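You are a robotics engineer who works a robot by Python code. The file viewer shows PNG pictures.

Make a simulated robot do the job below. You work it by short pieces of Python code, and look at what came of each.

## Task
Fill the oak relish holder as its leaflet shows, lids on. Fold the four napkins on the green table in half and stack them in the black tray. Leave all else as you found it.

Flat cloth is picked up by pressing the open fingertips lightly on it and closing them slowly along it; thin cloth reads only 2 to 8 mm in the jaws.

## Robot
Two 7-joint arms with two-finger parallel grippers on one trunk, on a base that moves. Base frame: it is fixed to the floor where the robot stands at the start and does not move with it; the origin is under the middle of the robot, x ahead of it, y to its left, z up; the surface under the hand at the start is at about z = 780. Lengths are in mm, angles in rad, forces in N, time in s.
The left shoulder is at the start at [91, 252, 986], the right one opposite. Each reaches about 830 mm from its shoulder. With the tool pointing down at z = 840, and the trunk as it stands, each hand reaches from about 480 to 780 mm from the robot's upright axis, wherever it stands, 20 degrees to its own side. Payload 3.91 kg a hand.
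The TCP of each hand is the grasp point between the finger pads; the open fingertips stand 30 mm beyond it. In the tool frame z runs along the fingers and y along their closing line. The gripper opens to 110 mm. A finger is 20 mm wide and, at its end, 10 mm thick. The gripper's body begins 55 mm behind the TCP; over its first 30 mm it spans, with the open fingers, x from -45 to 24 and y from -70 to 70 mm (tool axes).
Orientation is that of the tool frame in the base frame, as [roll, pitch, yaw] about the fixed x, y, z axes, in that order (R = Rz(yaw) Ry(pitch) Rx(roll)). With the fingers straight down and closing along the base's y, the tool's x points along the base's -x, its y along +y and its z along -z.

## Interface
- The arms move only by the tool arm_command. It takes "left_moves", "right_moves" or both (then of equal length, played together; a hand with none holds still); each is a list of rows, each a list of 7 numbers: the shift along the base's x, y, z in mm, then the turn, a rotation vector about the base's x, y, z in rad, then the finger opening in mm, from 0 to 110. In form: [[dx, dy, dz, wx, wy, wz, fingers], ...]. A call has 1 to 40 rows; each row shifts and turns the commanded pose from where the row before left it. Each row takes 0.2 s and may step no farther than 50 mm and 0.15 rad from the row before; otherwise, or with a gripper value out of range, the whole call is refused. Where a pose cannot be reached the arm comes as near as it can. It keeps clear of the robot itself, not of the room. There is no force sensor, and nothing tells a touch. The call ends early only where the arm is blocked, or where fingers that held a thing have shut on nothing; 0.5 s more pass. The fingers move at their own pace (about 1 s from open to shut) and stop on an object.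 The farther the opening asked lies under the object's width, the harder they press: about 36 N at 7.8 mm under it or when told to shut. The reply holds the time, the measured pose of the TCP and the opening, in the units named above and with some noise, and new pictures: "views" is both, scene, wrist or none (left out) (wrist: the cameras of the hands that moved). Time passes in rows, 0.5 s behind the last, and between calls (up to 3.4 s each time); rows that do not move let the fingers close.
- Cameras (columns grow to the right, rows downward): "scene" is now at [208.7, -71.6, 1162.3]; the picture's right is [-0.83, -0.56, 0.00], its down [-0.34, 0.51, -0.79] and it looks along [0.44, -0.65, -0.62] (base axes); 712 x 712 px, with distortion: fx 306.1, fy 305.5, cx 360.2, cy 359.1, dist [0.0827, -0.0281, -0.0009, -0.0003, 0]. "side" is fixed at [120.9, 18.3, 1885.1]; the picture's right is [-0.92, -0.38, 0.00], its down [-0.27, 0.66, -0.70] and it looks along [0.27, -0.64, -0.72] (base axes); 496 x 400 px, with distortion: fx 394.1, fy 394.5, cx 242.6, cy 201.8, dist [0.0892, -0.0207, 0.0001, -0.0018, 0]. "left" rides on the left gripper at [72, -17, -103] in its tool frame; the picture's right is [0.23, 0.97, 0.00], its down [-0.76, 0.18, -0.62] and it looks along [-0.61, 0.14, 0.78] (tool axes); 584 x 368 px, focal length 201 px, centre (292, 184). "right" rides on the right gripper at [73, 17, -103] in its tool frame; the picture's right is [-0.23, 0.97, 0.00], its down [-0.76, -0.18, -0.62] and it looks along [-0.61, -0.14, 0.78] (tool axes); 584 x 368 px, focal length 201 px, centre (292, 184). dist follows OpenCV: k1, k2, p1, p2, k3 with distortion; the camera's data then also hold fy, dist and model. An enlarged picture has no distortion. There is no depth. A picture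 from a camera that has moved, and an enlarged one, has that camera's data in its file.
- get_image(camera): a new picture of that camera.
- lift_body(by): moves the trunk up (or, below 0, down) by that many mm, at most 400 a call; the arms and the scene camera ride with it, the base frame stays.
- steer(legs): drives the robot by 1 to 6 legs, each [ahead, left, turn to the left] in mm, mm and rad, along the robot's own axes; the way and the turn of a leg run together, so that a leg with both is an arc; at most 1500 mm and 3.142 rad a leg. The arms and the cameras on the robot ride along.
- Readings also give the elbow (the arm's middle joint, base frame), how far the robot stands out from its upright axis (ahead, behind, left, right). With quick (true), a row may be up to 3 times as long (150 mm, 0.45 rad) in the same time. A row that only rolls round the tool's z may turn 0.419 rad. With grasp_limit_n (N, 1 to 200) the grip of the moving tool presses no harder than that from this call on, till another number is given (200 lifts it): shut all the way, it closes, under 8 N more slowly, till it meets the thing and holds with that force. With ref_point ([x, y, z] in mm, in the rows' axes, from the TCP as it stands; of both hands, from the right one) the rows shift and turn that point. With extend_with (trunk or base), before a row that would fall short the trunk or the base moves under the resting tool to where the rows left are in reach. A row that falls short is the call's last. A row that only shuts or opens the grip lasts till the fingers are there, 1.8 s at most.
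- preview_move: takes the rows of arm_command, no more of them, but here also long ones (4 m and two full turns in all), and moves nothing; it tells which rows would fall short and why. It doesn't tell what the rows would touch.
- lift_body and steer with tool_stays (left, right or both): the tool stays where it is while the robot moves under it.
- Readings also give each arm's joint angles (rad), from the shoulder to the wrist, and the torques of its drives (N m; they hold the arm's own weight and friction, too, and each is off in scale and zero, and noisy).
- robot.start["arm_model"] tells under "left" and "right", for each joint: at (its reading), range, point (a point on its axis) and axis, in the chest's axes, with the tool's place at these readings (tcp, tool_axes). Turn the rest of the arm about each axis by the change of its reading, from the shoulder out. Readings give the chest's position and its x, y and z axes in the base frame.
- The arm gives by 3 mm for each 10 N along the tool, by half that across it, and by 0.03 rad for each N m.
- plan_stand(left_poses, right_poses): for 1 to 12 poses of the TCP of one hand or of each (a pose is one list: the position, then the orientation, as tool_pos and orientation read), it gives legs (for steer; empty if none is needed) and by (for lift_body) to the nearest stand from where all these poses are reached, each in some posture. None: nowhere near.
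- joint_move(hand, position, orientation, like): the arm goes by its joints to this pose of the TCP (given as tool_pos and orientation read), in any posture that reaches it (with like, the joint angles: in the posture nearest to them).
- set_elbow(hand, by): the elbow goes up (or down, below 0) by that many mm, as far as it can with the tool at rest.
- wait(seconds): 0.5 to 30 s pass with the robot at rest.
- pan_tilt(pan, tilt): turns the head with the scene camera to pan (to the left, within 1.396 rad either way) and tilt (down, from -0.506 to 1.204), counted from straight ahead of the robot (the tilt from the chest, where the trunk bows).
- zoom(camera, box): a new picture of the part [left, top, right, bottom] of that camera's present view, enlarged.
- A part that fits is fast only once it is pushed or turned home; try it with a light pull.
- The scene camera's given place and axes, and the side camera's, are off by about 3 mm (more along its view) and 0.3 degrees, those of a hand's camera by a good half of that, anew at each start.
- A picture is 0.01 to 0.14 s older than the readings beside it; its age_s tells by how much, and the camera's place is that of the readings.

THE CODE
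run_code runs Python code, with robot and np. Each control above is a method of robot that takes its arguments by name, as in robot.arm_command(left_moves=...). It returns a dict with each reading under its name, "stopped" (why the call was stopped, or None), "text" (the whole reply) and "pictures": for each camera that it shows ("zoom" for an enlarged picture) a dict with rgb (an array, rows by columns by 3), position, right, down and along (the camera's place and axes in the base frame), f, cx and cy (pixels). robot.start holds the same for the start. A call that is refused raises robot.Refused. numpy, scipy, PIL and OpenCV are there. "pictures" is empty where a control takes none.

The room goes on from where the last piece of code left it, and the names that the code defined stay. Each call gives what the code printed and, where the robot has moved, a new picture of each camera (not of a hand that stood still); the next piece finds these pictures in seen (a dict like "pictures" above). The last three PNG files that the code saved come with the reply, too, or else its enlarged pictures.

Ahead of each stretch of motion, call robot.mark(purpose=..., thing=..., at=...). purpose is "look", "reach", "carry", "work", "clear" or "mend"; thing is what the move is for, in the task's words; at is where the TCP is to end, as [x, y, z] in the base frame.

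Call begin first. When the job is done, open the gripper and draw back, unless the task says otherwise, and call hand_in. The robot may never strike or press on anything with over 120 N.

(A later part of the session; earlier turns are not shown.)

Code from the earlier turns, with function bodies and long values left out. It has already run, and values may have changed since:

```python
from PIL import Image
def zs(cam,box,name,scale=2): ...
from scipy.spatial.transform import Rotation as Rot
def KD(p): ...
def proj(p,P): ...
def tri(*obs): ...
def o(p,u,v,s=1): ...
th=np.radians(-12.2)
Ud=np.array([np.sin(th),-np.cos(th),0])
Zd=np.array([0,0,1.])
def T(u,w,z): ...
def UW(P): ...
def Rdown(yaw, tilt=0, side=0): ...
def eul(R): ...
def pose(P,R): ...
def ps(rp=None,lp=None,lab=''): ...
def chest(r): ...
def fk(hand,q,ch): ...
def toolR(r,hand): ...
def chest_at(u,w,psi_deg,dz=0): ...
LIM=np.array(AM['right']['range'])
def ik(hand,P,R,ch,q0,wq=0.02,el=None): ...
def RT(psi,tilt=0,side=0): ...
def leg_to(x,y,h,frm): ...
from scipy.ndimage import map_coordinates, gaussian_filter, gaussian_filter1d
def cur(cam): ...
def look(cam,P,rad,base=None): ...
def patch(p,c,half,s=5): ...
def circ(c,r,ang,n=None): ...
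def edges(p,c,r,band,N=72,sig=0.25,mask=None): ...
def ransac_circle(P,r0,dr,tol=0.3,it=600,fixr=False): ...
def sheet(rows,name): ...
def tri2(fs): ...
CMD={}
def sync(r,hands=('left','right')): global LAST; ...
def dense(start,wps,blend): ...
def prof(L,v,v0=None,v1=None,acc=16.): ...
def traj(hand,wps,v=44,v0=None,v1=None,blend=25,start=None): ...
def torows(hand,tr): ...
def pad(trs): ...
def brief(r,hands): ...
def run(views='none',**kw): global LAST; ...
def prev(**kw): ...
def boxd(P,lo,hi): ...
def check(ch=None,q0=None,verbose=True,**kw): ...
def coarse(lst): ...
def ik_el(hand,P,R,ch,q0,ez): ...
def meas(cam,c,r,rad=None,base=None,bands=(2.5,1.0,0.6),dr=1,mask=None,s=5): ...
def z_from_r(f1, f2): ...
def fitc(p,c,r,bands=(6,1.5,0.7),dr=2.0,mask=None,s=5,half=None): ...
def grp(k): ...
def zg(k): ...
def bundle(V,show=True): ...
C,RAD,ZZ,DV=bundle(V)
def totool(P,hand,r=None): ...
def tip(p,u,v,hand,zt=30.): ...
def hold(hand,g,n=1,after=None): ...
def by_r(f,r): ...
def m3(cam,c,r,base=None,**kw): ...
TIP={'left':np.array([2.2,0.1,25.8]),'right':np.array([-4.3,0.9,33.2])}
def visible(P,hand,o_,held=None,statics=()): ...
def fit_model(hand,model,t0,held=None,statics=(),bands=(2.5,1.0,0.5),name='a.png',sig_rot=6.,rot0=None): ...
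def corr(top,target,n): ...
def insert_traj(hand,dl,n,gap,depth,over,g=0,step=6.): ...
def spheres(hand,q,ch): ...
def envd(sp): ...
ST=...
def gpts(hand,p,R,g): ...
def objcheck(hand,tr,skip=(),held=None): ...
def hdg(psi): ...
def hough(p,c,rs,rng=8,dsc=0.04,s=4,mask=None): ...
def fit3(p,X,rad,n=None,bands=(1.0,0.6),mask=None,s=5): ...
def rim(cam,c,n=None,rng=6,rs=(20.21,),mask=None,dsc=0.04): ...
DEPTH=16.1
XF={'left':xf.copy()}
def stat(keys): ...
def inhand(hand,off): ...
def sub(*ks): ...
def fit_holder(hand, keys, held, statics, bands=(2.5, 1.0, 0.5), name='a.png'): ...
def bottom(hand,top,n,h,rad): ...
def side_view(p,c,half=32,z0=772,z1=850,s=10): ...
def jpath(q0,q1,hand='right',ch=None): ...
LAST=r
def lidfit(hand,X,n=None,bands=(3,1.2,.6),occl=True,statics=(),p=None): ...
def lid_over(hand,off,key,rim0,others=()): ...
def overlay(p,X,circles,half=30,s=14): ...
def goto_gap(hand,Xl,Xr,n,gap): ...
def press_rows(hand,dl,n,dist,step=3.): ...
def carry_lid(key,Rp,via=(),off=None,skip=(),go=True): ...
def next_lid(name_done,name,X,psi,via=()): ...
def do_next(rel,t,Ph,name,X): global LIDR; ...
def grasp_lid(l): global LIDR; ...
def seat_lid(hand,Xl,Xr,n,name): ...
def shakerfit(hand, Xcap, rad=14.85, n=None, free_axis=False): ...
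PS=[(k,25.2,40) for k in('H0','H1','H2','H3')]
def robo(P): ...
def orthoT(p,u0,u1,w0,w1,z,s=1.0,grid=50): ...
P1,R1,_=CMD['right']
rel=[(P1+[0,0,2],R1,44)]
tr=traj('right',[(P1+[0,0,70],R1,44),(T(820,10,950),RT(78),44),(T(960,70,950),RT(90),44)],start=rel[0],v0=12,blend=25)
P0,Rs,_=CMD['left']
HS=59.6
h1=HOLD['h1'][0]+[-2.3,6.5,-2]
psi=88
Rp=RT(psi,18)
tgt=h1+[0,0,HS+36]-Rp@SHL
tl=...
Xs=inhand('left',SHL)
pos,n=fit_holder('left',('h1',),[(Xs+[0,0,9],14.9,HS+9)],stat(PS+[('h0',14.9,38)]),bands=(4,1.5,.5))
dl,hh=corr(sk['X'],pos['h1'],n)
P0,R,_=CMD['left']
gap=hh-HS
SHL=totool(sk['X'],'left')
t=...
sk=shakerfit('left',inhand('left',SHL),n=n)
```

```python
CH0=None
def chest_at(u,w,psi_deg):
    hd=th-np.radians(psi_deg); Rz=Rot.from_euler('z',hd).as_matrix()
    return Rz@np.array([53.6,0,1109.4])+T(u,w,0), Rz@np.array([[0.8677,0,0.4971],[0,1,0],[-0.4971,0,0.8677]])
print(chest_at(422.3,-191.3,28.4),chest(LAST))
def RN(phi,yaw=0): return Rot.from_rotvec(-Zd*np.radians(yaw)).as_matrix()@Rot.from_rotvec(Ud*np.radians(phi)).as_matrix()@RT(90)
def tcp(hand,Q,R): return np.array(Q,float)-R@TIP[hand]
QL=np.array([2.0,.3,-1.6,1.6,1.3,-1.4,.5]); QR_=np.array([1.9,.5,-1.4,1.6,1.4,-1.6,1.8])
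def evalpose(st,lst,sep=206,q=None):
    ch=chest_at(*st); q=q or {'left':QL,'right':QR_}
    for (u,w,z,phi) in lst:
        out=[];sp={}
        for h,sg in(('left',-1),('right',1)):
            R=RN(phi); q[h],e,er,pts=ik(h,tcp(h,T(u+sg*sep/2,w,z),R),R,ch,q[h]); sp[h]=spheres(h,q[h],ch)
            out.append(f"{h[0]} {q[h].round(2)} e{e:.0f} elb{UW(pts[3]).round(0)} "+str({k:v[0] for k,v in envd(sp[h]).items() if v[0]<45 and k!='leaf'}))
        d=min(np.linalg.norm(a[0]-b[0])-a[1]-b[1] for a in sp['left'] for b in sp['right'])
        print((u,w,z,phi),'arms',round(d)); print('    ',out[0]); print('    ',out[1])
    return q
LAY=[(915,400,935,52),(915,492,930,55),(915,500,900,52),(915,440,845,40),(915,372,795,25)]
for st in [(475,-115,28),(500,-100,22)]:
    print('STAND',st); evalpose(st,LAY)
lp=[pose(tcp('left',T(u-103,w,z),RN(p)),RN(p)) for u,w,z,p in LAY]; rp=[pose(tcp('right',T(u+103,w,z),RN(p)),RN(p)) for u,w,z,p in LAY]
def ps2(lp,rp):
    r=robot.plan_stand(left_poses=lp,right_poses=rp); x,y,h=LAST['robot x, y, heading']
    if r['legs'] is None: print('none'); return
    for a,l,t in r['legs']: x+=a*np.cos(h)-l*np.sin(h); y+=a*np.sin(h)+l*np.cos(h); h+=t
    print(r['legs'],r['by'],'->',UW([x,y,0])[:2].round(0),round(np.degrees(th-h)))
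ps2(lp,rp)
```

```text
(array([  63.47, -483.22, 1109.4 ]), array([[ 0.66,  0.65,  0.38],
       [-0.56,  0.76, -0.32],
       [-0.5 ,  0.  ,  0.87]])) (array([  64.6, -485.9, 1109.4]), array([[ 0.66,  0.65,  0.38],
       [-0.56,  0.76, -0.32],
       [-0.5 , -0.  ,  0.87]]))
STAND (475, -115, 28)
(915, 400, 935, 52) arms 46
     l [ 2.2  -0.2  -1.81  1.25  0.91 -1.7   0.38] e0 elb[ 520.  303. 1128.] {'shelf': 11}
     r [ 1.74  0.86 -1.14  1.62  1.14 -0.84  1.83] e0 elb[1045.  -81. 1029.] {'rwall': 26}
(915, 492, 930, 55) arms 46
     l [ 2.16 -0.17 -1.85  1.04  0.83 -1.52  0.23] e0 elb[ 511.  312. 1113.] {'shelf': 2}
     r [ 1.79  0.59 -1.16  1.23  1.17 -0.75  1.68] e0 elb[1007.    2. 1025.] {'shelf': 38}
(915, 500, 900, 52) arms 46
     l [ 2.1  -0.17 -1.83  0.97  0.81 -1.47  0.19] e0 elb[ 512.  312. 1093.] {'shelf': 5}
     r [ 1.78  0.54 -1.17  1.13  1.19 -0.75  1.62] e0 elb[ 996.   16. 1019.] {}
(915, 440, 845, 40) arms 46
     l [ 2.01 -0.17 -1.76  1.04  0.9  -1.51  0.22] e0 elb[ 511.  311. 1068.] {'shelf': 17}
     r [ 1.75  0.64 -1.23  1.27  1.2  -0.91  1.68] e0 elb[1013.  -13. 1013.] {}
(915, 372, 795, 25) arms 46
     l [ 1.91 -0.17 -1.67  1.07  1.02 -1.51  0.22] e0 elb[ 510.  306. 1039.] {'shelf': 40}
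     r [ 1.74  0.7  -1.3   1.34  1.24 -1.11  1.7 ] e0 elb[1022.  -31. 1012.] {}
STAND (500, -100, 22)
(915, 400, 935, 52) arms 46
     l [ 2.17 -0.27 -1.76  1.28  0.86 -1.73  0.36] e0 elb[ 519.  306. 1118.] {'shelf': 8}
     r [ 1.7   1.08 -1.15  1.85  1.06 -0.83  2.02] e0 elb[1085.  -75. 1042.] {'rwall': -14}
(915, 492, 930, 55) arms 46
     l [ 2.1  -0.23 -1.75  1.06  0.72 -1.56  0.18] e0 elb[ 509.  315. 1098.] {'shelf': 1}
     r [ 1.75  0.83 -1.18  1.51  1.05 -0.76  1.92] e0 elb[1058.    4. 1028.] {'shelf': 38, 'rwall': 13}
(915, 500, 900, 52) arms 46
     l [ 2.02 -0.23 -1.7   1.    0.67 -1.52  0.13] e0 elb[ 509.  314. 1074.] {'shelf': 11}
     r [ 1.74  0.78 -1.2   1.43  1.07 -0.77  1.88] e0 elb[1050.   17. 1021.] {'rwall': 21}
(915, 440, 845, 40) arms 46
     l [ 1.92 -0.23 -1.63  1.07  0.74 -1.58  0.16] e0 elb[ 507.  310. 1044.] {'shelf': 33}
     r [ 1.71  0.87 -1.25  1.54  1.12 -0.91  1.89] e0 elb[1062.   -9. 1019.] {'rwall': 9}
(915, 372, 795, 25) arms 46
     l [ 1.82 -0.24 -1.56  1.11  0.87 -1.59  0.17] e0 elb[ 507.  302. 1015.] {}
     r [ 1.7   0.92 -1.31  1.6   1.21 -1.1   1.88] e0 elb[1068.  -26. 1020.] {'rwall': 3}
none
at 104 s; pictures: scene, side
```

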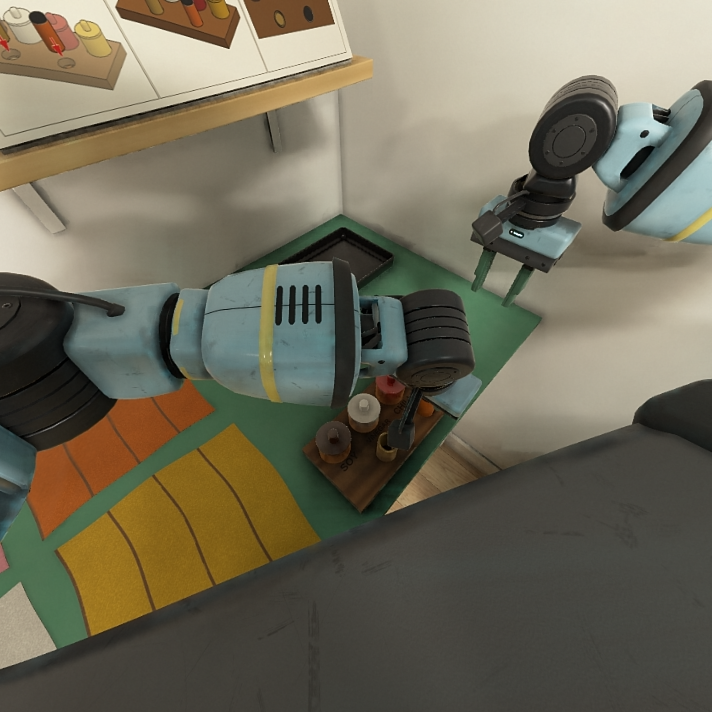

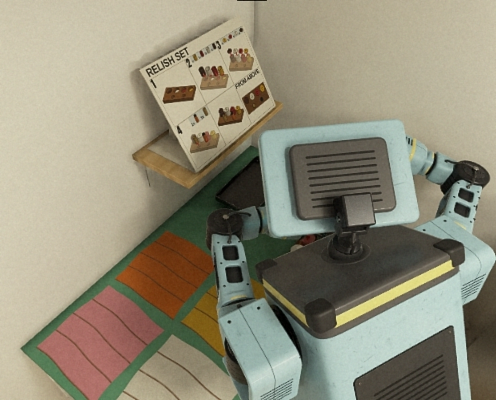

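```python
LAY=[(915,400,940,66),(915,488,935,68),(915,490,895,62),(915,440,845,45),(915,372,795,25)]
def score(st,lst,sep=206):
    ch=chest_at(*st); q={'left':np.array([1.9,.3,-1.5,1.6,1.3,-1.4,.5]),'right':QR_.copy()}; m={}; em=0; q4=9; q2=9
    for (u,w,z,phi) in lst:
        for h,sg in(('left',-1),('right',1)):
            R=RN(phi); q[h],e,er,pts=ik(h,tcp(h,T(u+sg*sep/2,w,z),R),R,ch,q[h]); em=max(em,e); q4=min(q4,q[h][3]); q2=min(q2,q[h][1])
            for k,v in envd(spheres(h,q[h],ch)).items():
                if k in('shelf','rwall'): m[h[0]+k]=min(m.get(h[0]+k,999),v[0])
    return {k:v for k,v in m.items() if v<90},round(em),round(q4,2),round(q2,2)
for st in [(475,-115,28),(470,-140,30),(460,-160,30),(470,-160,35),(450,-140,35),(440,-170,30),(480,-170,35),(422,-191,28.4),(450,-170,25)]:
    print(st,score(st,LAY))
lp=[pose(tcp('left',T(u-103,w,z),RN(p)),RN(p)) for u,w,z,p in LAY]; rp=[pose(tcp('right',T(u+103,w,z),RN(p)),RN(p)) for u,w,z,p in LAY]
ps2(lp,rp); ps2(lp,None) if False else None
for i in range(5): ps2(lp[i:i+1],rp[i:i+1])
```

```text
(475, -115, 28) ({'lshelf': 9, 'rshelf': 54, 'rrwall': 28}, 0, np.float64(1.03), np.float64(-0.26))
(470, -140, 30) ({'lshelf': 25, 'rshelf': 54, 'rrwall': 44}, 0, np.float64(0.98), np.float64(-0.19))
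(460, -160, 30) ({'lshelf': 54, 'rshelf': 54, 'rrwall': 58}, 0, np.float64(0.82), np.float64(-0.21))
(470, -160, 35) ({'lshelf': 19, 'rshelf': 54, 'rrwall': 60}, 0, np.float64(0.68), np.float64(-0.07))
(450, -140, 35) ({'lshelf': 17, 'rshelf': 54, 'rrwall': 63}, 0, np.float64(0.77), np.float64(-0.15))
(440, -170, 30) ({'lshelf': 55, 'rshelf': 54, 'rrwall': 64}, 0, np.float64(0.55), np.float64(-0.31))
(480, -170, 35) ({'lshelf': 21, 'rshelf': 54, 'rrwall': 58}, 0, np.float64(0.63), np.float64(-0.03))
(422, -191, 28.4) ({'lshelf': 54, 'rshelf': 54, 'rrwall': 70}, 14, np.float64(0.22), np.float64(-0.4))
(450, -170, 25) ({'lshelf': 55, 'rshelf': 54, 'rrwall': 57}, 5, np.float64(0.48), np.float64(-0.4))
none
[[0.0, 0.0, -0.262]] -100.0 -> [ 422. -191.] 43
none
none
none
none
at 104 s; pictures: scene, side
```

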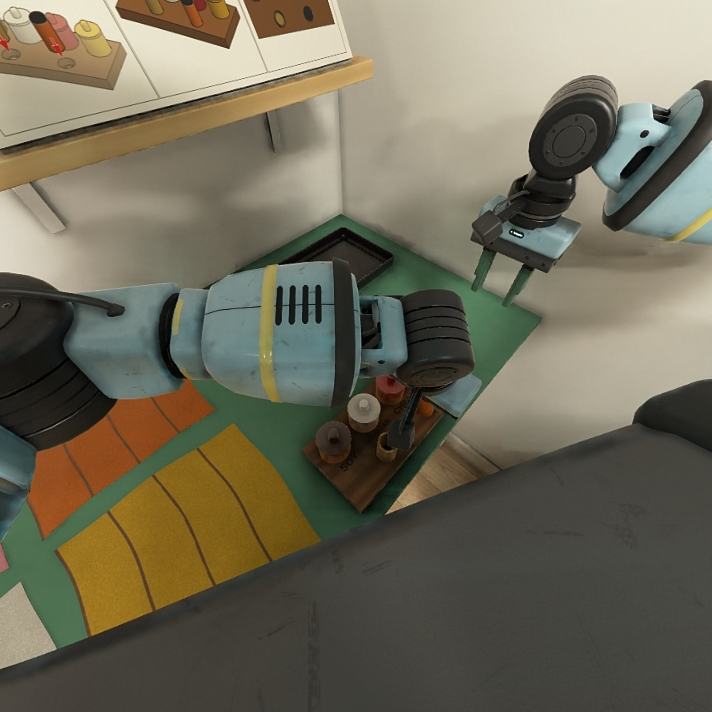

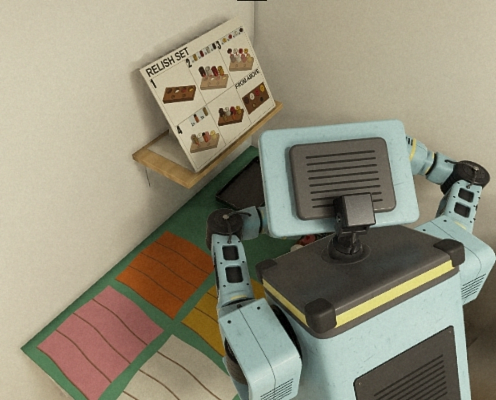

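```python
def ps2(lp=None,rp=None,lab=''):
    kw={}
    if lp: kw['left_poses']=lp
    if rp: kw['right_poses']=rp
    r=robot.plan_stand(**kw); x,y,h=LAST['robot x, y, heading']
    if r['legs'] is None: print(lab,'none'); return
    for a,l,t in r['legs']: x+=a*np.cos(h)-l*np.sin(h); y+=a*np.sin(h)+l*np.cos(h); h+=t
    print(lab,r['legs'],r['by'],'->',UW([x,y,0])[:2].round(0),round(np.degrees(th-h)))
for i in range(5):
    ps2(lp=lp[i:i+1],lab=f'L{i}'); ps2(rp=rp[i:i+1],lab=f'R{i}')
for u,w in [(700,450),(750,450),(800,450),(600,550),(650,600)]:
    ps2(lp=[pose(T(u,w,830),RN(0))],lab=f'left {u} {w}')
for u,w in [(900,450),(1000,450),(1050,500),(800,500),(800,600)]:
    ps2(rp=[pose(T(u,w,830),RN(0))],lab=f'right {u} {w}')
```

```text
L0 [[0.0, 0.0, -0.524]] 0.0 -> [ 422. -191.] 58
R0 [[0.0, 0.0, 0.262]] 0.0 -> [ 422. -191.] 13
L1 [[0.0, 0.0, -0.524]] -100.0 -> [ 422. -191.] 58
R1 [[75.0, 75.0, 0.0], [0.0, 0.0, 0.262]] 0.0 -> [392. -90.] 13
L2 [[0.0, 0.0, -0.524]] -100.0 -> [ 422. -191.] 58
R2 [[0.0, 0.0, 0.524]] -100.0 -> [ 422. -191.] -2
L3 [[0.0, 0.0, -0.524]] -100.0 -> [ 422. -191.] 58
R3 [[75.0, 75.0, 0.0], [0.0, 0.0, 0.262]] 0.0 -> [392. -90.] 13
L4 [[0.0, 0.0, -0.524]] -100.0 -> [ 422. -191.] 58
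R4 [[75.0, 75.0, 0.0], [0.0, 0.0, 0.262]] 0.0 -> [392. -90.] 13
left 700 450 [[0.0, 0.0, -0.524]] -100.0 -> [ 422. -191.] 58
left 750 450 [[0.0, 0.0, -1.047]] 0.0 -> [ 422. -191.] 88
left 800 450 [[0.0, 0.0, -1.047]] 0.0 -> [ 422. -191.] 88
left 600 550 [[0.0, 0.0, -1.047]] 0.0 -> [ 422. -191.] 88
left 650 600 [[0.0, 0.0, -1.047]] -100.0 -> [ 422. -191.] 88
right 900 450 [[75.0, 75.0, 0.0], [0.0, 0.0, 0.524]] -100.0 -> [392. -90.] -2
right 1000 450 [[75.0, 75.0, 0.0], [0.0, 0.0, 0.524]] -100.0 -> [392. -90.] -2
right 1050 500 none
right 800 500 [[75.0, 75.0, 0.0], [0.0, 0.0, 0.524]] -100.0 -> [392. -90.] -2
right 800 600 [[75.0, 75.0, 0.0], [0.0, 0.0, 1.047]] 100.0 -> [392. -90.] -32
at 104 s; pictures: scene, side
```

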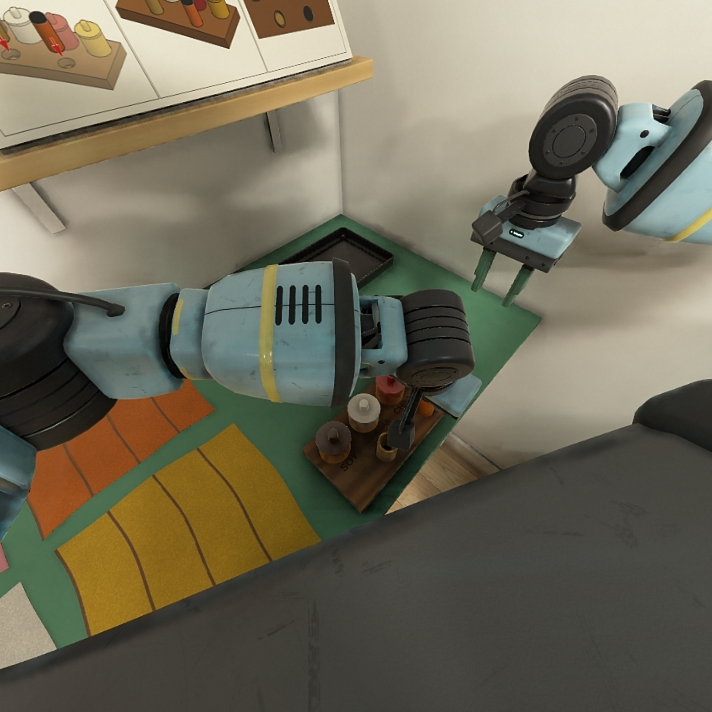

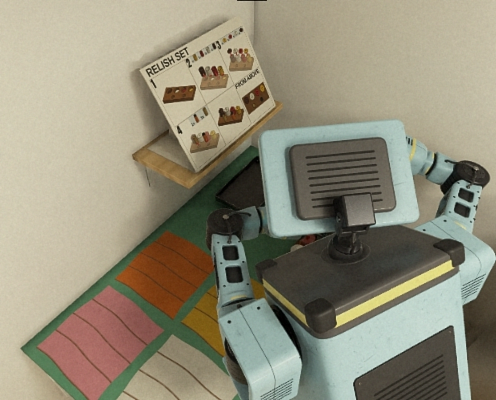

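```python
def cur_stand(r=None):
    x,y,h=(r or LAST)['robot x, y, heading']; uw=UW([x,y,0]); return (uw[0],uw[1],np.degrees(th-h))
def xf_stand(a,b):
    # rigid motion that takes the robot from stand a to stand b
    Rz=Rot.from_euler('z',-np.radians(b[2]-a[2])).as_matrix(); return Rz,T(b[0],b[1],0)-Rz@T(a[0],a[1],0)
def as_from(st,tr):
    Rz,t=xf_stand(st,cur_stand()); return [(Rz@p+t,Rz@R,g) for p,R,g in tr]
def both(lst,sep=206,g=0): return {h:[(tcp(h,T(u+sg*sep/2,w,z),RN(p)),RN(p),g) for u,w,z,p in lst] for h,sg in(('left',-1),('right',1))}
up={'left':[(CMD['left'][0]+[0,0,90],CMD['left'][1],40),(T(650,250,950),RN(0),40)],'right':[(CMD['right'][0]+[0,0,1],CMD['right'][1],40),(T(900,200,950),RN(0),40)]}
for st in [(460,-160,30),(455,-165,30),(450,-160,31)]:
    d=both(LAY+[(915,372,790,15),(915,330,900,30)]); print(st,score(st,LAY))
    prev(left=up['left']+as_from(st,d['left']),right=up['right']+as_from(st,d['right']))
print('pickups')
for nm,uc,wc,sts in [('yellow',425,160,[(400,-215,8),(420,-200,5),(410,-200,0)]),('orange',425,447,[(420,-130,10),(430,-150,8)]),('white',145,162,[(300,-215,-5),(330,-200,-10)]),('pink',145,450,[(310,-130,-10),(300,-150,-12)])]:
    for st in sts:
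        lst=[(uc,wc,830,0),(uc,wc,777,0),(uc,wc,850,30),(uc,wc,935,60)]
        d=both(lst); print(nm,st,score(st,lst),end=' '); prev(left=up['left']+as_from(st,d['left']),right=up['right']+as_from(st,d['right']))
```

```text
(460, -160, 30) ({'lshelf': 54, 'rshelf': 54, 'rrwall': 58}, 0, np.float64(0.82), np.float64(-0.21))
preview 9 rows: every row is in reach
(455, -165, 30) ({'lshelf': 55, 'rshelf': 54, 'rrwall': 60}, 0, np.float64(0.75), np.float64(-0.22))
preview 9 rows: every row is in reach
(450, -160, 31) ({'lshelf': 55, 'rshelf': 54, 'rrwall': 61}, 0, np.float64(0.77), np.float64(-0.21))
preview 9 rows: every row is in reach
pickups
yellow (400, -215, 8) ({}, 53, np.float64(2.07), np.float64(-0.15)) preview 6 rows: left hand would fall short: row 5, 6 (row 5: joint 4 at its end (1 is at the shoulder); short by 18.0 mm and 0.14 rad; the last pose is in reach with the trunk moved by 100.0 mm; with extend_with the robot looks for a place from which the rows are in reach)
right hand would fall short: row 5, 6 (row 5: joint 6, 7 at its end (1 is at the shoulder); short by 10.0 mm and 0.07 rad; the last pose is in reach with the trunk moved by 100.0 mm; with extend_with the robot looks for a place from which the rows are in reach)
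yellow (420, -200, 5) ({}, 43, np.float64(2.14), np.float64(-0.19)) preview 6 rows: left hand would fall short: row 5, 6 (row 5: joint 4 at its end (1 is at the shoulder); short by 27.0 mm and 0.209 rad; the last pose is in reach with the trunk moved by 150.0 mm; with extend_with the robot looks for a place from which the rows are in reach)
right hand would fall short: row 4, 5, 6 (row 4: joint 3, 7 at its end (1 is at the shoulder); short by 25.0 mm and 0.0 rad; the last pose is in reach with the trunk moved by 100.0 mm; with extend_with the robot looks for a place from which the rows are in reach)
yellow (410, -200, 0) ({}, 46, np.float64(2.18), np.float64(-0.16)) preview 6 rows: left hand would fall short: row 5, 6 (row 5: joint 4 at its end (1 is at the shoulder); short by 5.0 mm and 0.035 rad; the last pose is in reach with the trunk moved by 100.0 mm; with extend_with the robot looks for a place from which the rows are in reach)
right hand would fall short: row 3, 4, 5, 6 (row 3: joint 6, 7 at its end (1 is at the shoulder); short by 23.0 mm and 0.052 rad; the last pose is in reach with the trunk moved by 150.0 mm; with extend_with the robot looks for a place from which the rows are in reach)
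orange (420, -130, 10) ({'rshelf': -3}, 0, np.float64(1.08), np.float64(0.07)) preview 6 rows: every row is in reach
orange (430, -150, 8) ({'rshelf': -4}, 0, np.float64(0.98), np.float64(0.05)) preview 6 rows: every row is in reach
white (300, -215, -5) ({}, 85, np.float64(1.88), np.float64(-0.29)) preview 6 rows: left hand would fall short: row 5, 6 (row 5: joint 4 at its end (1 is at the shoulder); short by 20.0 mm and 0.14 rad; the last pose is in reach with the trunk moved by 150.0 mm; with extend_with the robot looks for a place from which the rows are in reach)
right hand would fall short: row 3, 4, 5, 6 (row 3: the arm would meet the robot's body; short by 10.0 mm and 0.017 rad; the last pose is in reach with the trunk moved by 50.0 mm; with extend_with the robot looks for a place from which the rows are in reach)
white (330, -200, -10) ({}, 76, np.float64(1.92), np.float64(-0.34)) preview 6 rows: left hand would fall short: row 5, 6 (row 5: joint 4 at its end (1 is at the shoulder); short by 15.0 mm and 0.105 rad; the last pose is in reach with the trunk moved by 150.0 mm; with extend_with the robot looks for a place from which the rows are in reach)
right hand would fall short: row 3, 4, 5, 6 (row 3: the arm would meet the robot's body; short by 36.0 mm and 0.07 rad; the last pose is in reach with the trunk moved by 50.0 mm; with extend_with the robot looks for a place from which the rows are in reach)
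pink (310, -130, -10) ({'rshelf': 32}, 0, np.float64(1.19), np.float64(0.16)) preview 6 rows: every row is in reach
pink (300, -150, -12) ({'rshelf': 33}, 0, np.float64(0.98), np.float64(0.23)) preview 6 rows: every row is in reach
at 104 s; pictures: scene, side
```

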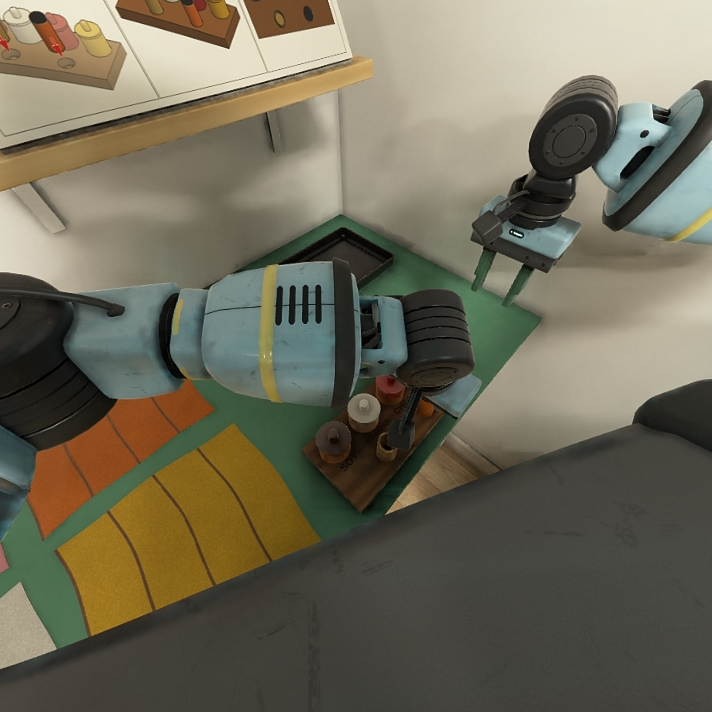

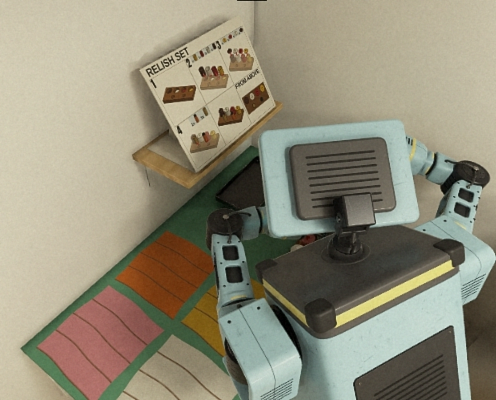

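```python
def qs(st,lst,sep=206):
    ch=chest_at(*st); q={'left':np.array([1.95,.5,-1.55,1.9,1.4,-1.5,.5]),'right':np.array([1.9,.5,-1.45,2.0,1.4,-1.6,2.4])}; mg={}; m={}
    for (u,w,z,phi) in lst:
        for h,sg in(('left',-1),('right',1)):
            R=RN(phi); q[h],e,er,pts=ik(h,tcp(h,T(u+sg*sep/2,w,z),R),R,ch,q[h]); d=np.minimum(q[h]-LIM[:,0],LIM[:,1]-q[h]); j=d.argmin()
            if h not in mg or d[j]<mg[h][0]: mg[h]=(round(float(d[j]),2),int(j+1),round(e))
            for k,v in envd(spheres(h,q[h],ch)).items():
                if k in('shelf','rwall','bwall'): m[h[0]+k]=min(m.get(h[0]+k,999),v[0])
    return mg,{k:v for k,v in m.items() if v<60}
for nm,uc,wc,sts in [('yellow',425,160,[(370,-228,15),(390,-225,12),(350,-228,10),(380,-215,18),(360,-220,20)]),('white',145,162,[(200,-235,-10),(250,-235,-20),(280,-230,-25),(280,-225,-32)])]:
    for st in sts:
        lst=[(uc,wc,890,0),(uc,wc,777,0),(uc,wc+10,935,5)]
        d=both(lst); print(nm,st,qs(st,lst),end=' '); prev(left=up['left']+as_from(st,d['left']),right=up['right']+as_from(st,d['right']))
```

```text
yellow (370, -228, 15) ({'left': (0.18, 4, 0), 'right': (0.09, 7, 0)}, {}) preview 5 rows: every row is in reach
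yellow (390, -225, 12) ({'left': (0.18, 4, 0), 'right': (0.01, 7, 0)}, {}) preview 5 rows: every row is in reach
yellow (350, -228, 10) ({'left': (0.31, 4, 0), 'right': (0.07, 7, 0)}, {}) preview 5 rows: every row is in reach
yellow (380, -215, 18) ({'left': (0.08, 4, 0), 'right': (0.08, 7, 0)}, {}) preview 5 rows: every row is in reach
yellow (360, -220, 20) ({'left': (0.1, 4, 0), 'right': (0.15, 7, 0)}, {}) preview 5 rows: every row is in reach
white (200, -235, -10) ({'left': (0.35, 6, 0), 'right': (0.0, 1, 1)}, {}) preview 5 rows: right hand would fall short: row 3, 4, 5 (row 3: joint 1, 7 at its end (1 is at the shoulder); short by 5.0 mm and 0.017 rad; the last pose is in reach with the trunk moved by -150.0 mm; with extend_with the robot looks for a place from which the rows are in reach)
white (250, -235, -20) ({'left': (0.36, 6, 0), 'right': (0.0, 1, 8)}, {}) preview 5 rows: right hand would fall short: row 3, 4, 5 (row 3: joint 1, 7 at its end (1 is at the shoulder); short by 31.0 mm and 0.122 rad; the last pose is in reach with the trunk moved by -150.0 mm; with extend_with the robot looks for a place from which the rows are in reach)
white (280, -230, -25) ({'left': (0.37, 6, 0), 'right': (0.0, 1, 13)}, {}) preview 5 rows: right hand would fall short: row 3, 4, 5 (row 3: joint 1, 3, 7 at its end (1 is at the shoulder); short by 43.0 mm and 0.175 rad; the last pose is in reach with the trunk moved by -150.0 mm; with extend_with the robot looks for a place from which the rows are in reach)
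white (280, -225, -32) ({'left': (0.37, 6, 0), 'right': (0.0, 1, 18)}, {}) preview 5 rows: right hand would fall short: row 3, 4, 5 (row 3: joint 1, 3, 7 at its end (1 is at the shoulder); short by 62.0 mm and 0.279 rad; the last pose is in reach with the trunk moved by -150.0 mm; with extend_with the robot looks for a place from which the rows are in reach)
at 104 s; pictures: scene, side
```

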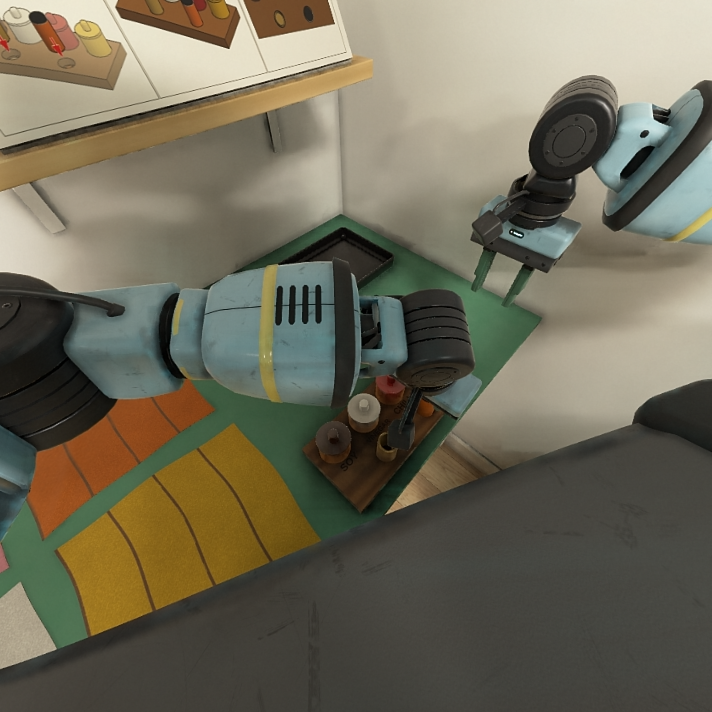

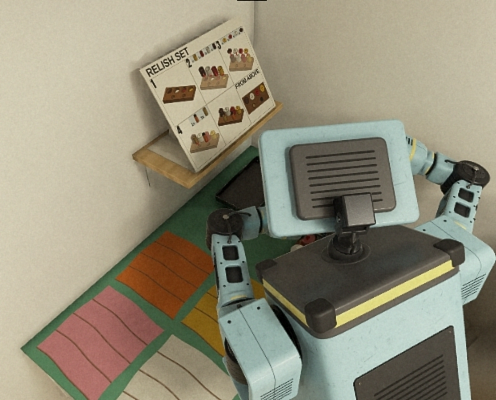

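```python
def drivecheck(a,b,q=None,n=6,show=True):
    q=q or {h:np.array(LAST[h+'_joint angles']) for h in('left','right')}; best={}
    x0=T(a[0],a[1],0); x1=T(b[0],b[1],0); h0=th-np.radians(a[2]); h1=th-np.radians(b[2]); L=leg_to(x1[0],x1[1],h1,(x0[0],x0[1],h0))
    x,y,h=x0[0],x0[1],h0; path=[]
    for i in range(n*10):
        hm=h+L[2]/(n*20); x+=(L[0]*np.cos(hm)-L[1]*np.sin(hm))/(n*10); y+=(L[0]*np.sin(hm)+L[1]*np.cos(hm))/(n*10); h+=L[2]/(n*10)
        if i%10==9:
            uw=UW([x,y,0]); st=(uw[0],uw[1],np.degrees(th-h)); path.append(np.round(st).tolist()); ch=chest_at(*st)
            for hd_ in q:
                for k,v in envd(spheres(hd_,q[hd_],ch)).items():
                    if (hd_,k) not in best or v[0]<best[hd_,k][0]: best[hd_,k]=v
    if show: print('drive',np.round(L,2),path,{k:v for k,v in best.items() if v[0]<70})
    return L
SY=(338,-228,12)
hovQ={'left':T(320,168,890),'right':T(530,156,890)}; hovR={'left':RN(0,2),'right':RN(0,-1)}
hv={h:as_from(SY,[(tcp(h,hovQ[h],hovR[h]),hovR[h],44)])[0] for h in hovQ}
P0,R,_=CMD['left']; rel=[(P0+[0,0,3],R,40)]
tl=traj('left',[(P0+[0,0,66],R,40),(T(690,130,935),RT(96,10),44),hv['left']],start=rel[0],v0=12,blend=25)
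tr=hold('right',44,3)+traj('right',[hv['right']])
print(len(tl),len(tr),UW(hv['left'][0]),UW(hv['right'][0]))
q=check(left=tl,right=tr); objcheck('left',rel+tl); objcheck('right',tr); prev(left=tl,right=tr)
L=drivecheck(cur_stand(),SY,q)
```

```text
11 12 [518.91 192.84 915.8 ] [710.51 123.02 923.2 ]
clear {('right', 'rwall'): (57, 'upper', 0), 'arms': (49, 'flange', 'cam', 11)} ikerr {'left': np.float64(0.0), 'right': np.float64(0.0)}
   left [ 2.12  0.57 -1.58  2.19  1.6  -1.56  0.22] elbow [ 241.  326. 1109.]
   right [ 1.92  0.56 -1.34  2.1   1.52 -1.76  2.87] elbow [ 953.  -59. 1056.]
left objects {'rp': (8, 0), 'shaker': (4, 1), 'rl': (21, 0)}
right objects {}
preview 12 rows: every row is in reach
drive [-63.73  66.53   0.29] [[407.0, -196.0, 26.0], [393.0, -201.0, 23.0], [379.0, -207.0, 20.0], [365.0, -213.0, 17.0], [351.0, -220.0, 15.0], [338.0, -228.0, 12.0]] {}
at 104 s; pictures: scene, side
```

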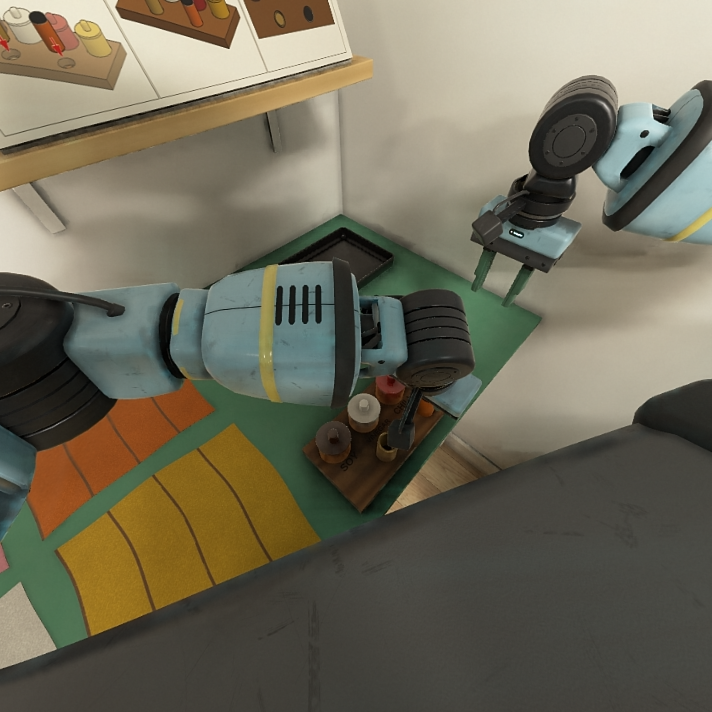

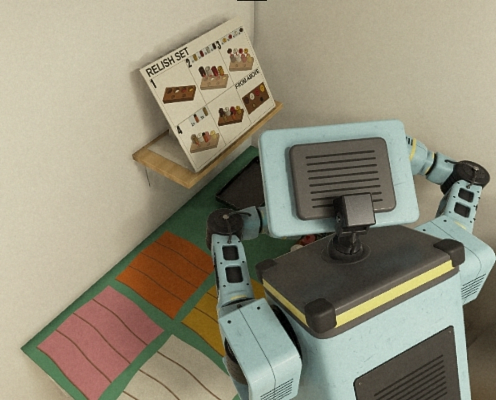

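```python
def drive(b,a=None):
    x,y,h=LAST['robot x, y, heading']; X=T(b[0],b[1],0)
    r=robot.steer(legs=[leg_to(X[0],X[1],th-np.radians(b[2]),(x,y,h))]); sync(r); print('stand',np.round(cur_stand(),1),r['stopped']); brief(r,('left','right')); return r
robot.mark(purpose='clear',thing='orange shaker',at=(P0+[0,0,66]).tolist())
run(left=rel)
robot.mark(purpose='reach',thing='yellow napkin',at=tcp('left',hovQ['left'],hovR['left']).tolist())
run(left=tl,right=tr)
r=drive(SY)
zc=zs('scene',[380,280,580,480],'c.png',1)
```

```text
left t 104.1 [ 182.8 -840.6  858.8] uw [772.  48.] err [ 0.2   0.45 -0.42] [2. 1. 2.] grip 40.0 elb [ 470.  231. 1076.] chestz 1109.3
   q [2.032, -0.188, -1.698, 1.63, 1.274, -1.241, 0.836] tau [20.56, 1.46, 8.02, 0.96, 0.06, 0.15, -0.12]
left t 106.9 [ 378.1 -623.4  916.3] uw [518. 193.] err [0.28 0.54 0.5 ] [0. 4. 1.] grip 43.1 elb [ 240.  326. 1119.] chestz 1109.8
   q [2.161, 0.574, -1.621, 2.196, 1.613, -1.524, 0.22] tau [21.4, 1.5, 6.86, 0.39, 0.25, -0.05, -0.01]
right t 106.9 [ 269.4 -795.8  922.2] uw [710. 123.] err [ 0.31  0.66 -1.  ] [-5.  2. -2.] grip 42.8 elb [ 956.  -57. 1072.] chestz 1109.8
   q [1.983, 0.562, -1.412, 2.1, 1.541, -1.709, 2.876] tau [15.54, -0.31, 7.85, 0.45, 0.01, 0.12, -0.04]
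stand [ 339.1 -228.8   11.8] None
left t 108.5 [ 392.9 -427.1  916.8] uw [323. 166.] err [0. 0. 0.] [0. 0. 0.] grip 43.1 elb [  19.  216. 1119.] chestz 1109.6
   q [2.161, 0.574, -1.621, 2.196, 1.614, -1.525, 0.222] tau [21.53, 1.82, 6.95, 0.54, 0.21, 0.02, -0.04]
right t 108.5 [ 336.9 -622.5  922.6] uw [526. 153.] err [0. 0. 0.] [0. 0. 0.] grip 42.8 elb [ 813.   47. 1072.] chestz 1109.6
   q [1.981, 0.564, -1.408, 2.1, 1.543, -1.707, 2.875] tau [14.98, -0.54, 7.5, 0.47, -0.04, 0.09, 0.02]
at 109 s; pictures: scene, right, left, side, c.png
```

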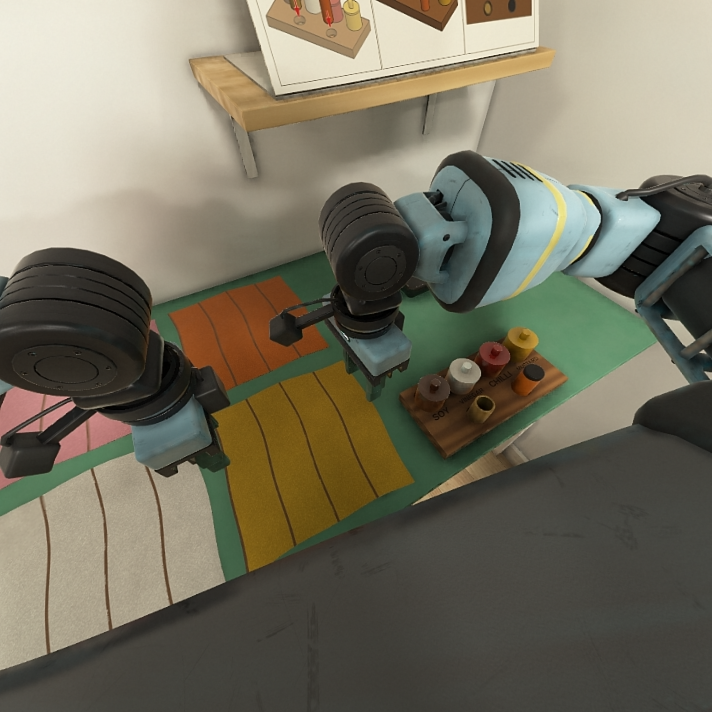

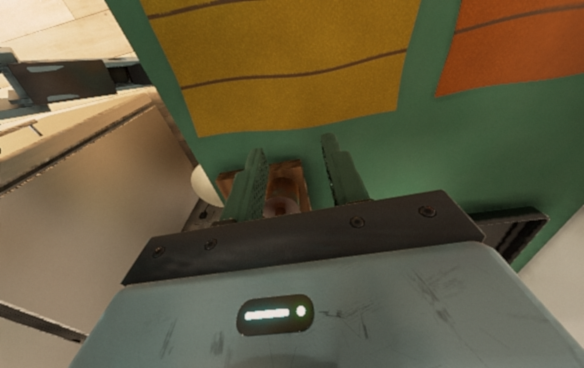

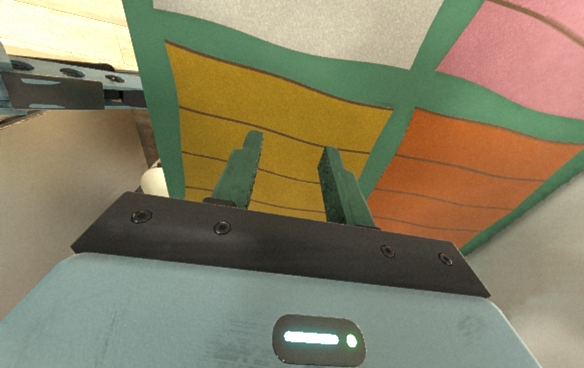

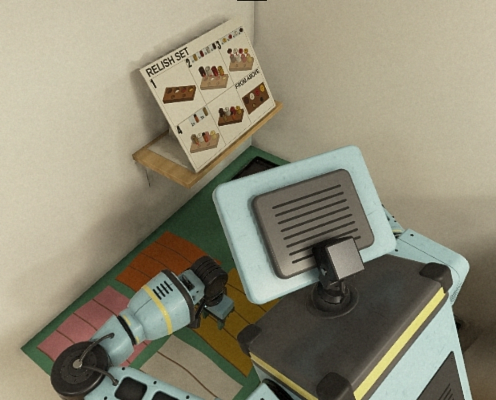

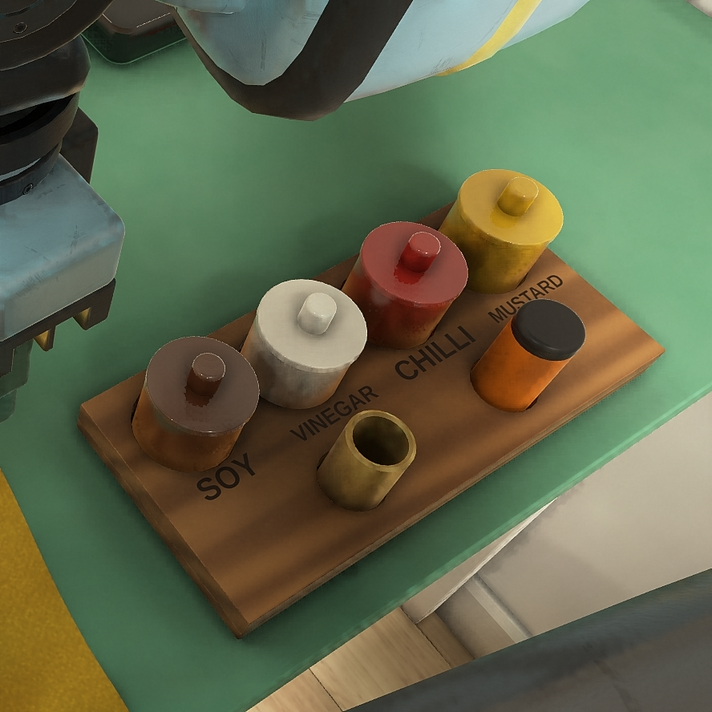

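```python
bl_=cur('left'); br_=cur('right')
sheet([[orthoT(bl_,270,430,0,320,778,3,grid=25),orthoT(br_,440,600,0,320,778,3,grid=25)]],'a.png')
def napedges(p,u,wc,side,z=778.):
    # near and far edge at this u, and the side edge at the midline: found against the green table
    def green(P):
        uv=proj(p,P); I=p['rgb'].astype(float); c=np.stack([map_coordinates(I[...,k],[uv[:,1],uv[:,0]],order=1,cval=np.nan) for k in range(3)],1); return (c[:,1]-c[:,0])/(c.sum(1)+1)
    def edge(f,a,b):
        s=np.linspace(a,b,int(abs(b-a)*4)+1); g=np.mean([green(np.array([f(x,d) for x in s])) for d in(-2,0,2)],0); g=gaussian_filter1d(g,4,order=1,mode='nearest'); return s[np.nanargmax(g)]
    wn=edge(lambda x,d:T(u+d,x,z),wc-105,wc-145); wf=edge(lambda x,d:T(u+d,x,z),wc+105,wc+145); wm=(wn+wf)/2
    ue=edge(lambda x,d:T(x,wm+d,z),u+side*2,u+side*42)
    print('near',wn,'far',wf,'len',wf-wn,'mid',wm,'edge u',ue); return wm,ue
wl,ul=napedges(bl_,322,166,-1); wr,ur=napedges(br_,526,154,1)
```

```text
near 34.75 far 284.25 len 249.5 mid 159.5 edge u 296.5
near 24.25 far 276.75 len 252.5 mid 150.5 edge u 558.75
at 109 s; pictures: a.png
```

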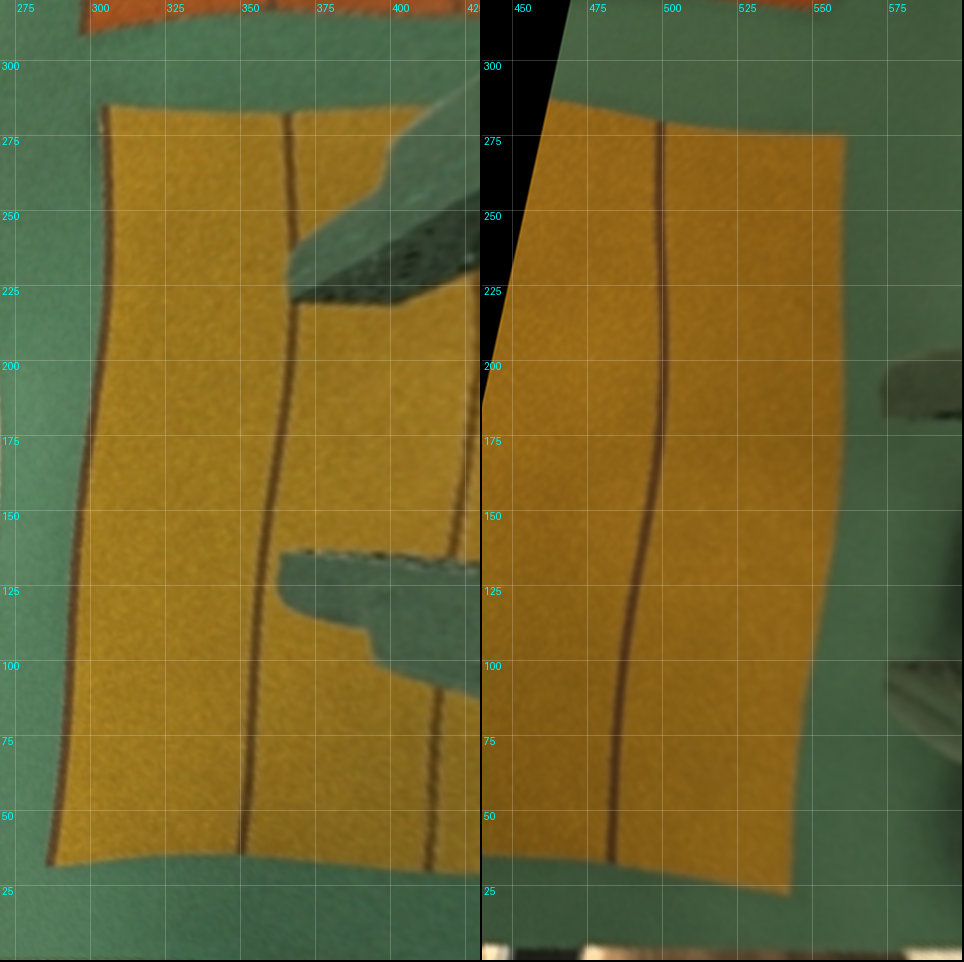

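```python
PQ={'left':T(296.5+22,160.5,775.5),'right':T(558.75-22,149.5,776.5)}; PR={'left':RN(0,3),'right':RN(0,1)}
def descend(PQ,PR,g=43):
    d={}
    for h in PQ:
        P=tcp(h,PQ[h],PR[h]); d[h]=traj(h,[(P+[0,0,30],PR[h],g),(P+[0,0,6],PR[h],g)],v=40,v1=12,blend=10)
    d=pad(d)
    for h in PQ: P=tcp(h,PQ[h],PR[h]); d[h]+=[(P+[0,0,2],PR[h],g),(P,PR[h],g)]
    return d
d=descend(PQ,PR); check(**d); objcheck('right',d['right']); 
robot.mark(purpose='reach',thing='yellow napkin',at=d['left'][-1][0].tolist())
r=run(**d)
```

```text
clear {('left', 'table'): (60, 'body', 6), ('right', 'table'): (69, 'body', 6), 'arms': (50, 'flange', 'cam', 0)} ikerr {'left': np.float64(0.0), 'right': np.float64(0.0)}
   left [ 1.96  0.55 -1.8   2.16  1.31 -1.39  0.23] elbow [  24.  215. 1055.]
   right [ 1.54  0.56 -1.28  2.07  1.15 -1.77  2.78] elbow [804.  10. 951.]
right objects {}
left t 110.1 [ 388.2 -423.6  807.3] uw [321. 161.] err [ 0.31 -0.28  6.  ] [ 3.  3. -4.] grip 43.1 elb [  23.  215. 1058.] chestz 1110.3
   q [1.969, 0.555, -1.787, 2.155, 1.33, -1.398, 0.215] tau [13.27, 1.08, 2.89, 1.09, 0.07, 0.45, -0.1]
right t 110.1 [ 332.5 -628.   813.3] uw [532. 149.] err [ 0.7  -0.17  3.6 ] [-2. -3.  4.] grip 42.8 elb [ 817.   31. 1016.] chestz 1110.3
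   q [1.796, 0.588, -1.557, 2.068, 1.283, -1.557, 2.854] tau [11.59, -0.8, 4.59, 0.92, -0.03, 0.34, -0.02]
at 110 s; pictures: scene, right, left, side
```

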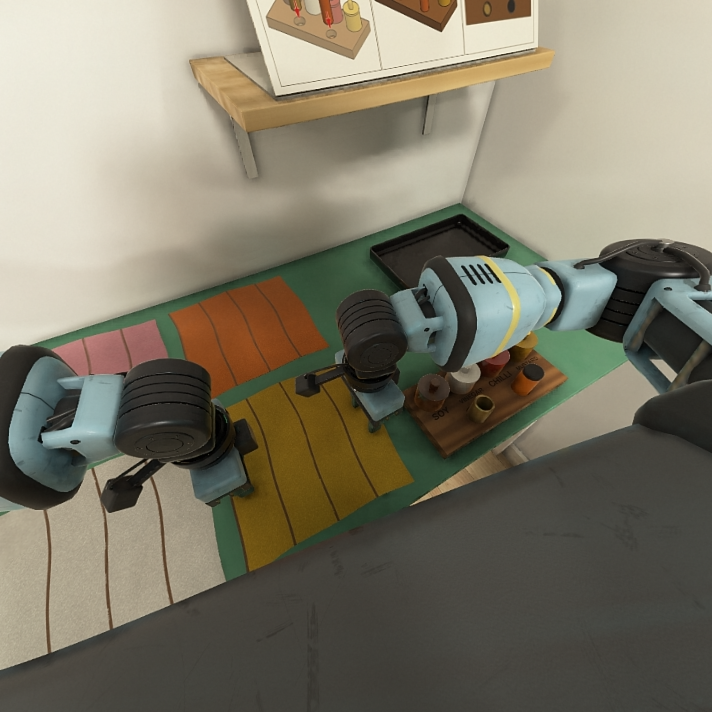

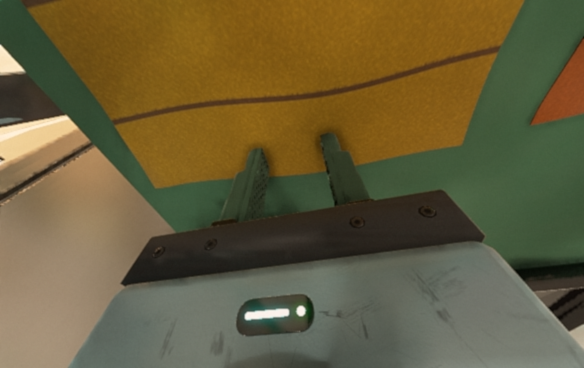

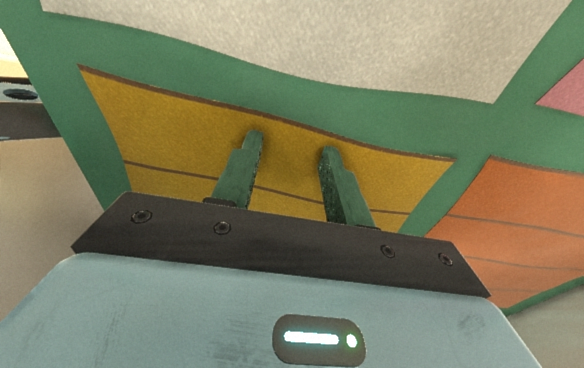

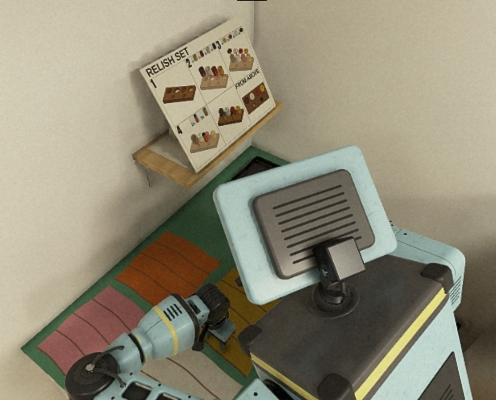

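```python
def pinch(press=2.0):
    d={}
    for h in('left','right'):
        P,R,g=CMD[h]; P=P.copy(); P[2]=LAST[h+'_tool_pos'][2]-press
        d[h]=[(P,R,gg) for gg in (39,34,29,24,19,14,0)]
    return run(**d,grasp_limit_n=25)
robot.mark(purpose='work',thing='yellow napkin',at=LAST['left_tool_pos'])
r=pinch()
a=zs('left',[170,60,420,218],'a.png',1.5); b=zs('right',[170,60,420,218],'b.png',1.5)
```

```text
left t 113.6 [ 387.6 -424.1  807.7] uw [322. 160.] err [-0.29 -0.78  2.4 ] [-3. -1. -2.] grip 1.9 elb [  23.  215. 1057.] chestz 1110.0
   q [1.967, 0.557, -1.785, 2.162, 1.323, -1.398, 0.223] tau [18.42, 2.36, 4.74, 1.45, 0.14, -0.1, -0.06]
right t 113.6 [ 332.1 -627.2  813.2] uw [532. 149.] err [0.3  0.63 1.9 ] [ 5. -3.  2.] grip 1.9 elb [ 817.   30. 1015.] chestz 1110.0
   q [1.794, 0.59, -1.552, 2.072, 1.285, -1.557, 2.857] tau [14.7, 1.18, 5.44, 0.57, -0.32, -0.51, -0.02]
at 114 s; pictures: scene, right, left, side, a.png, b.png
```

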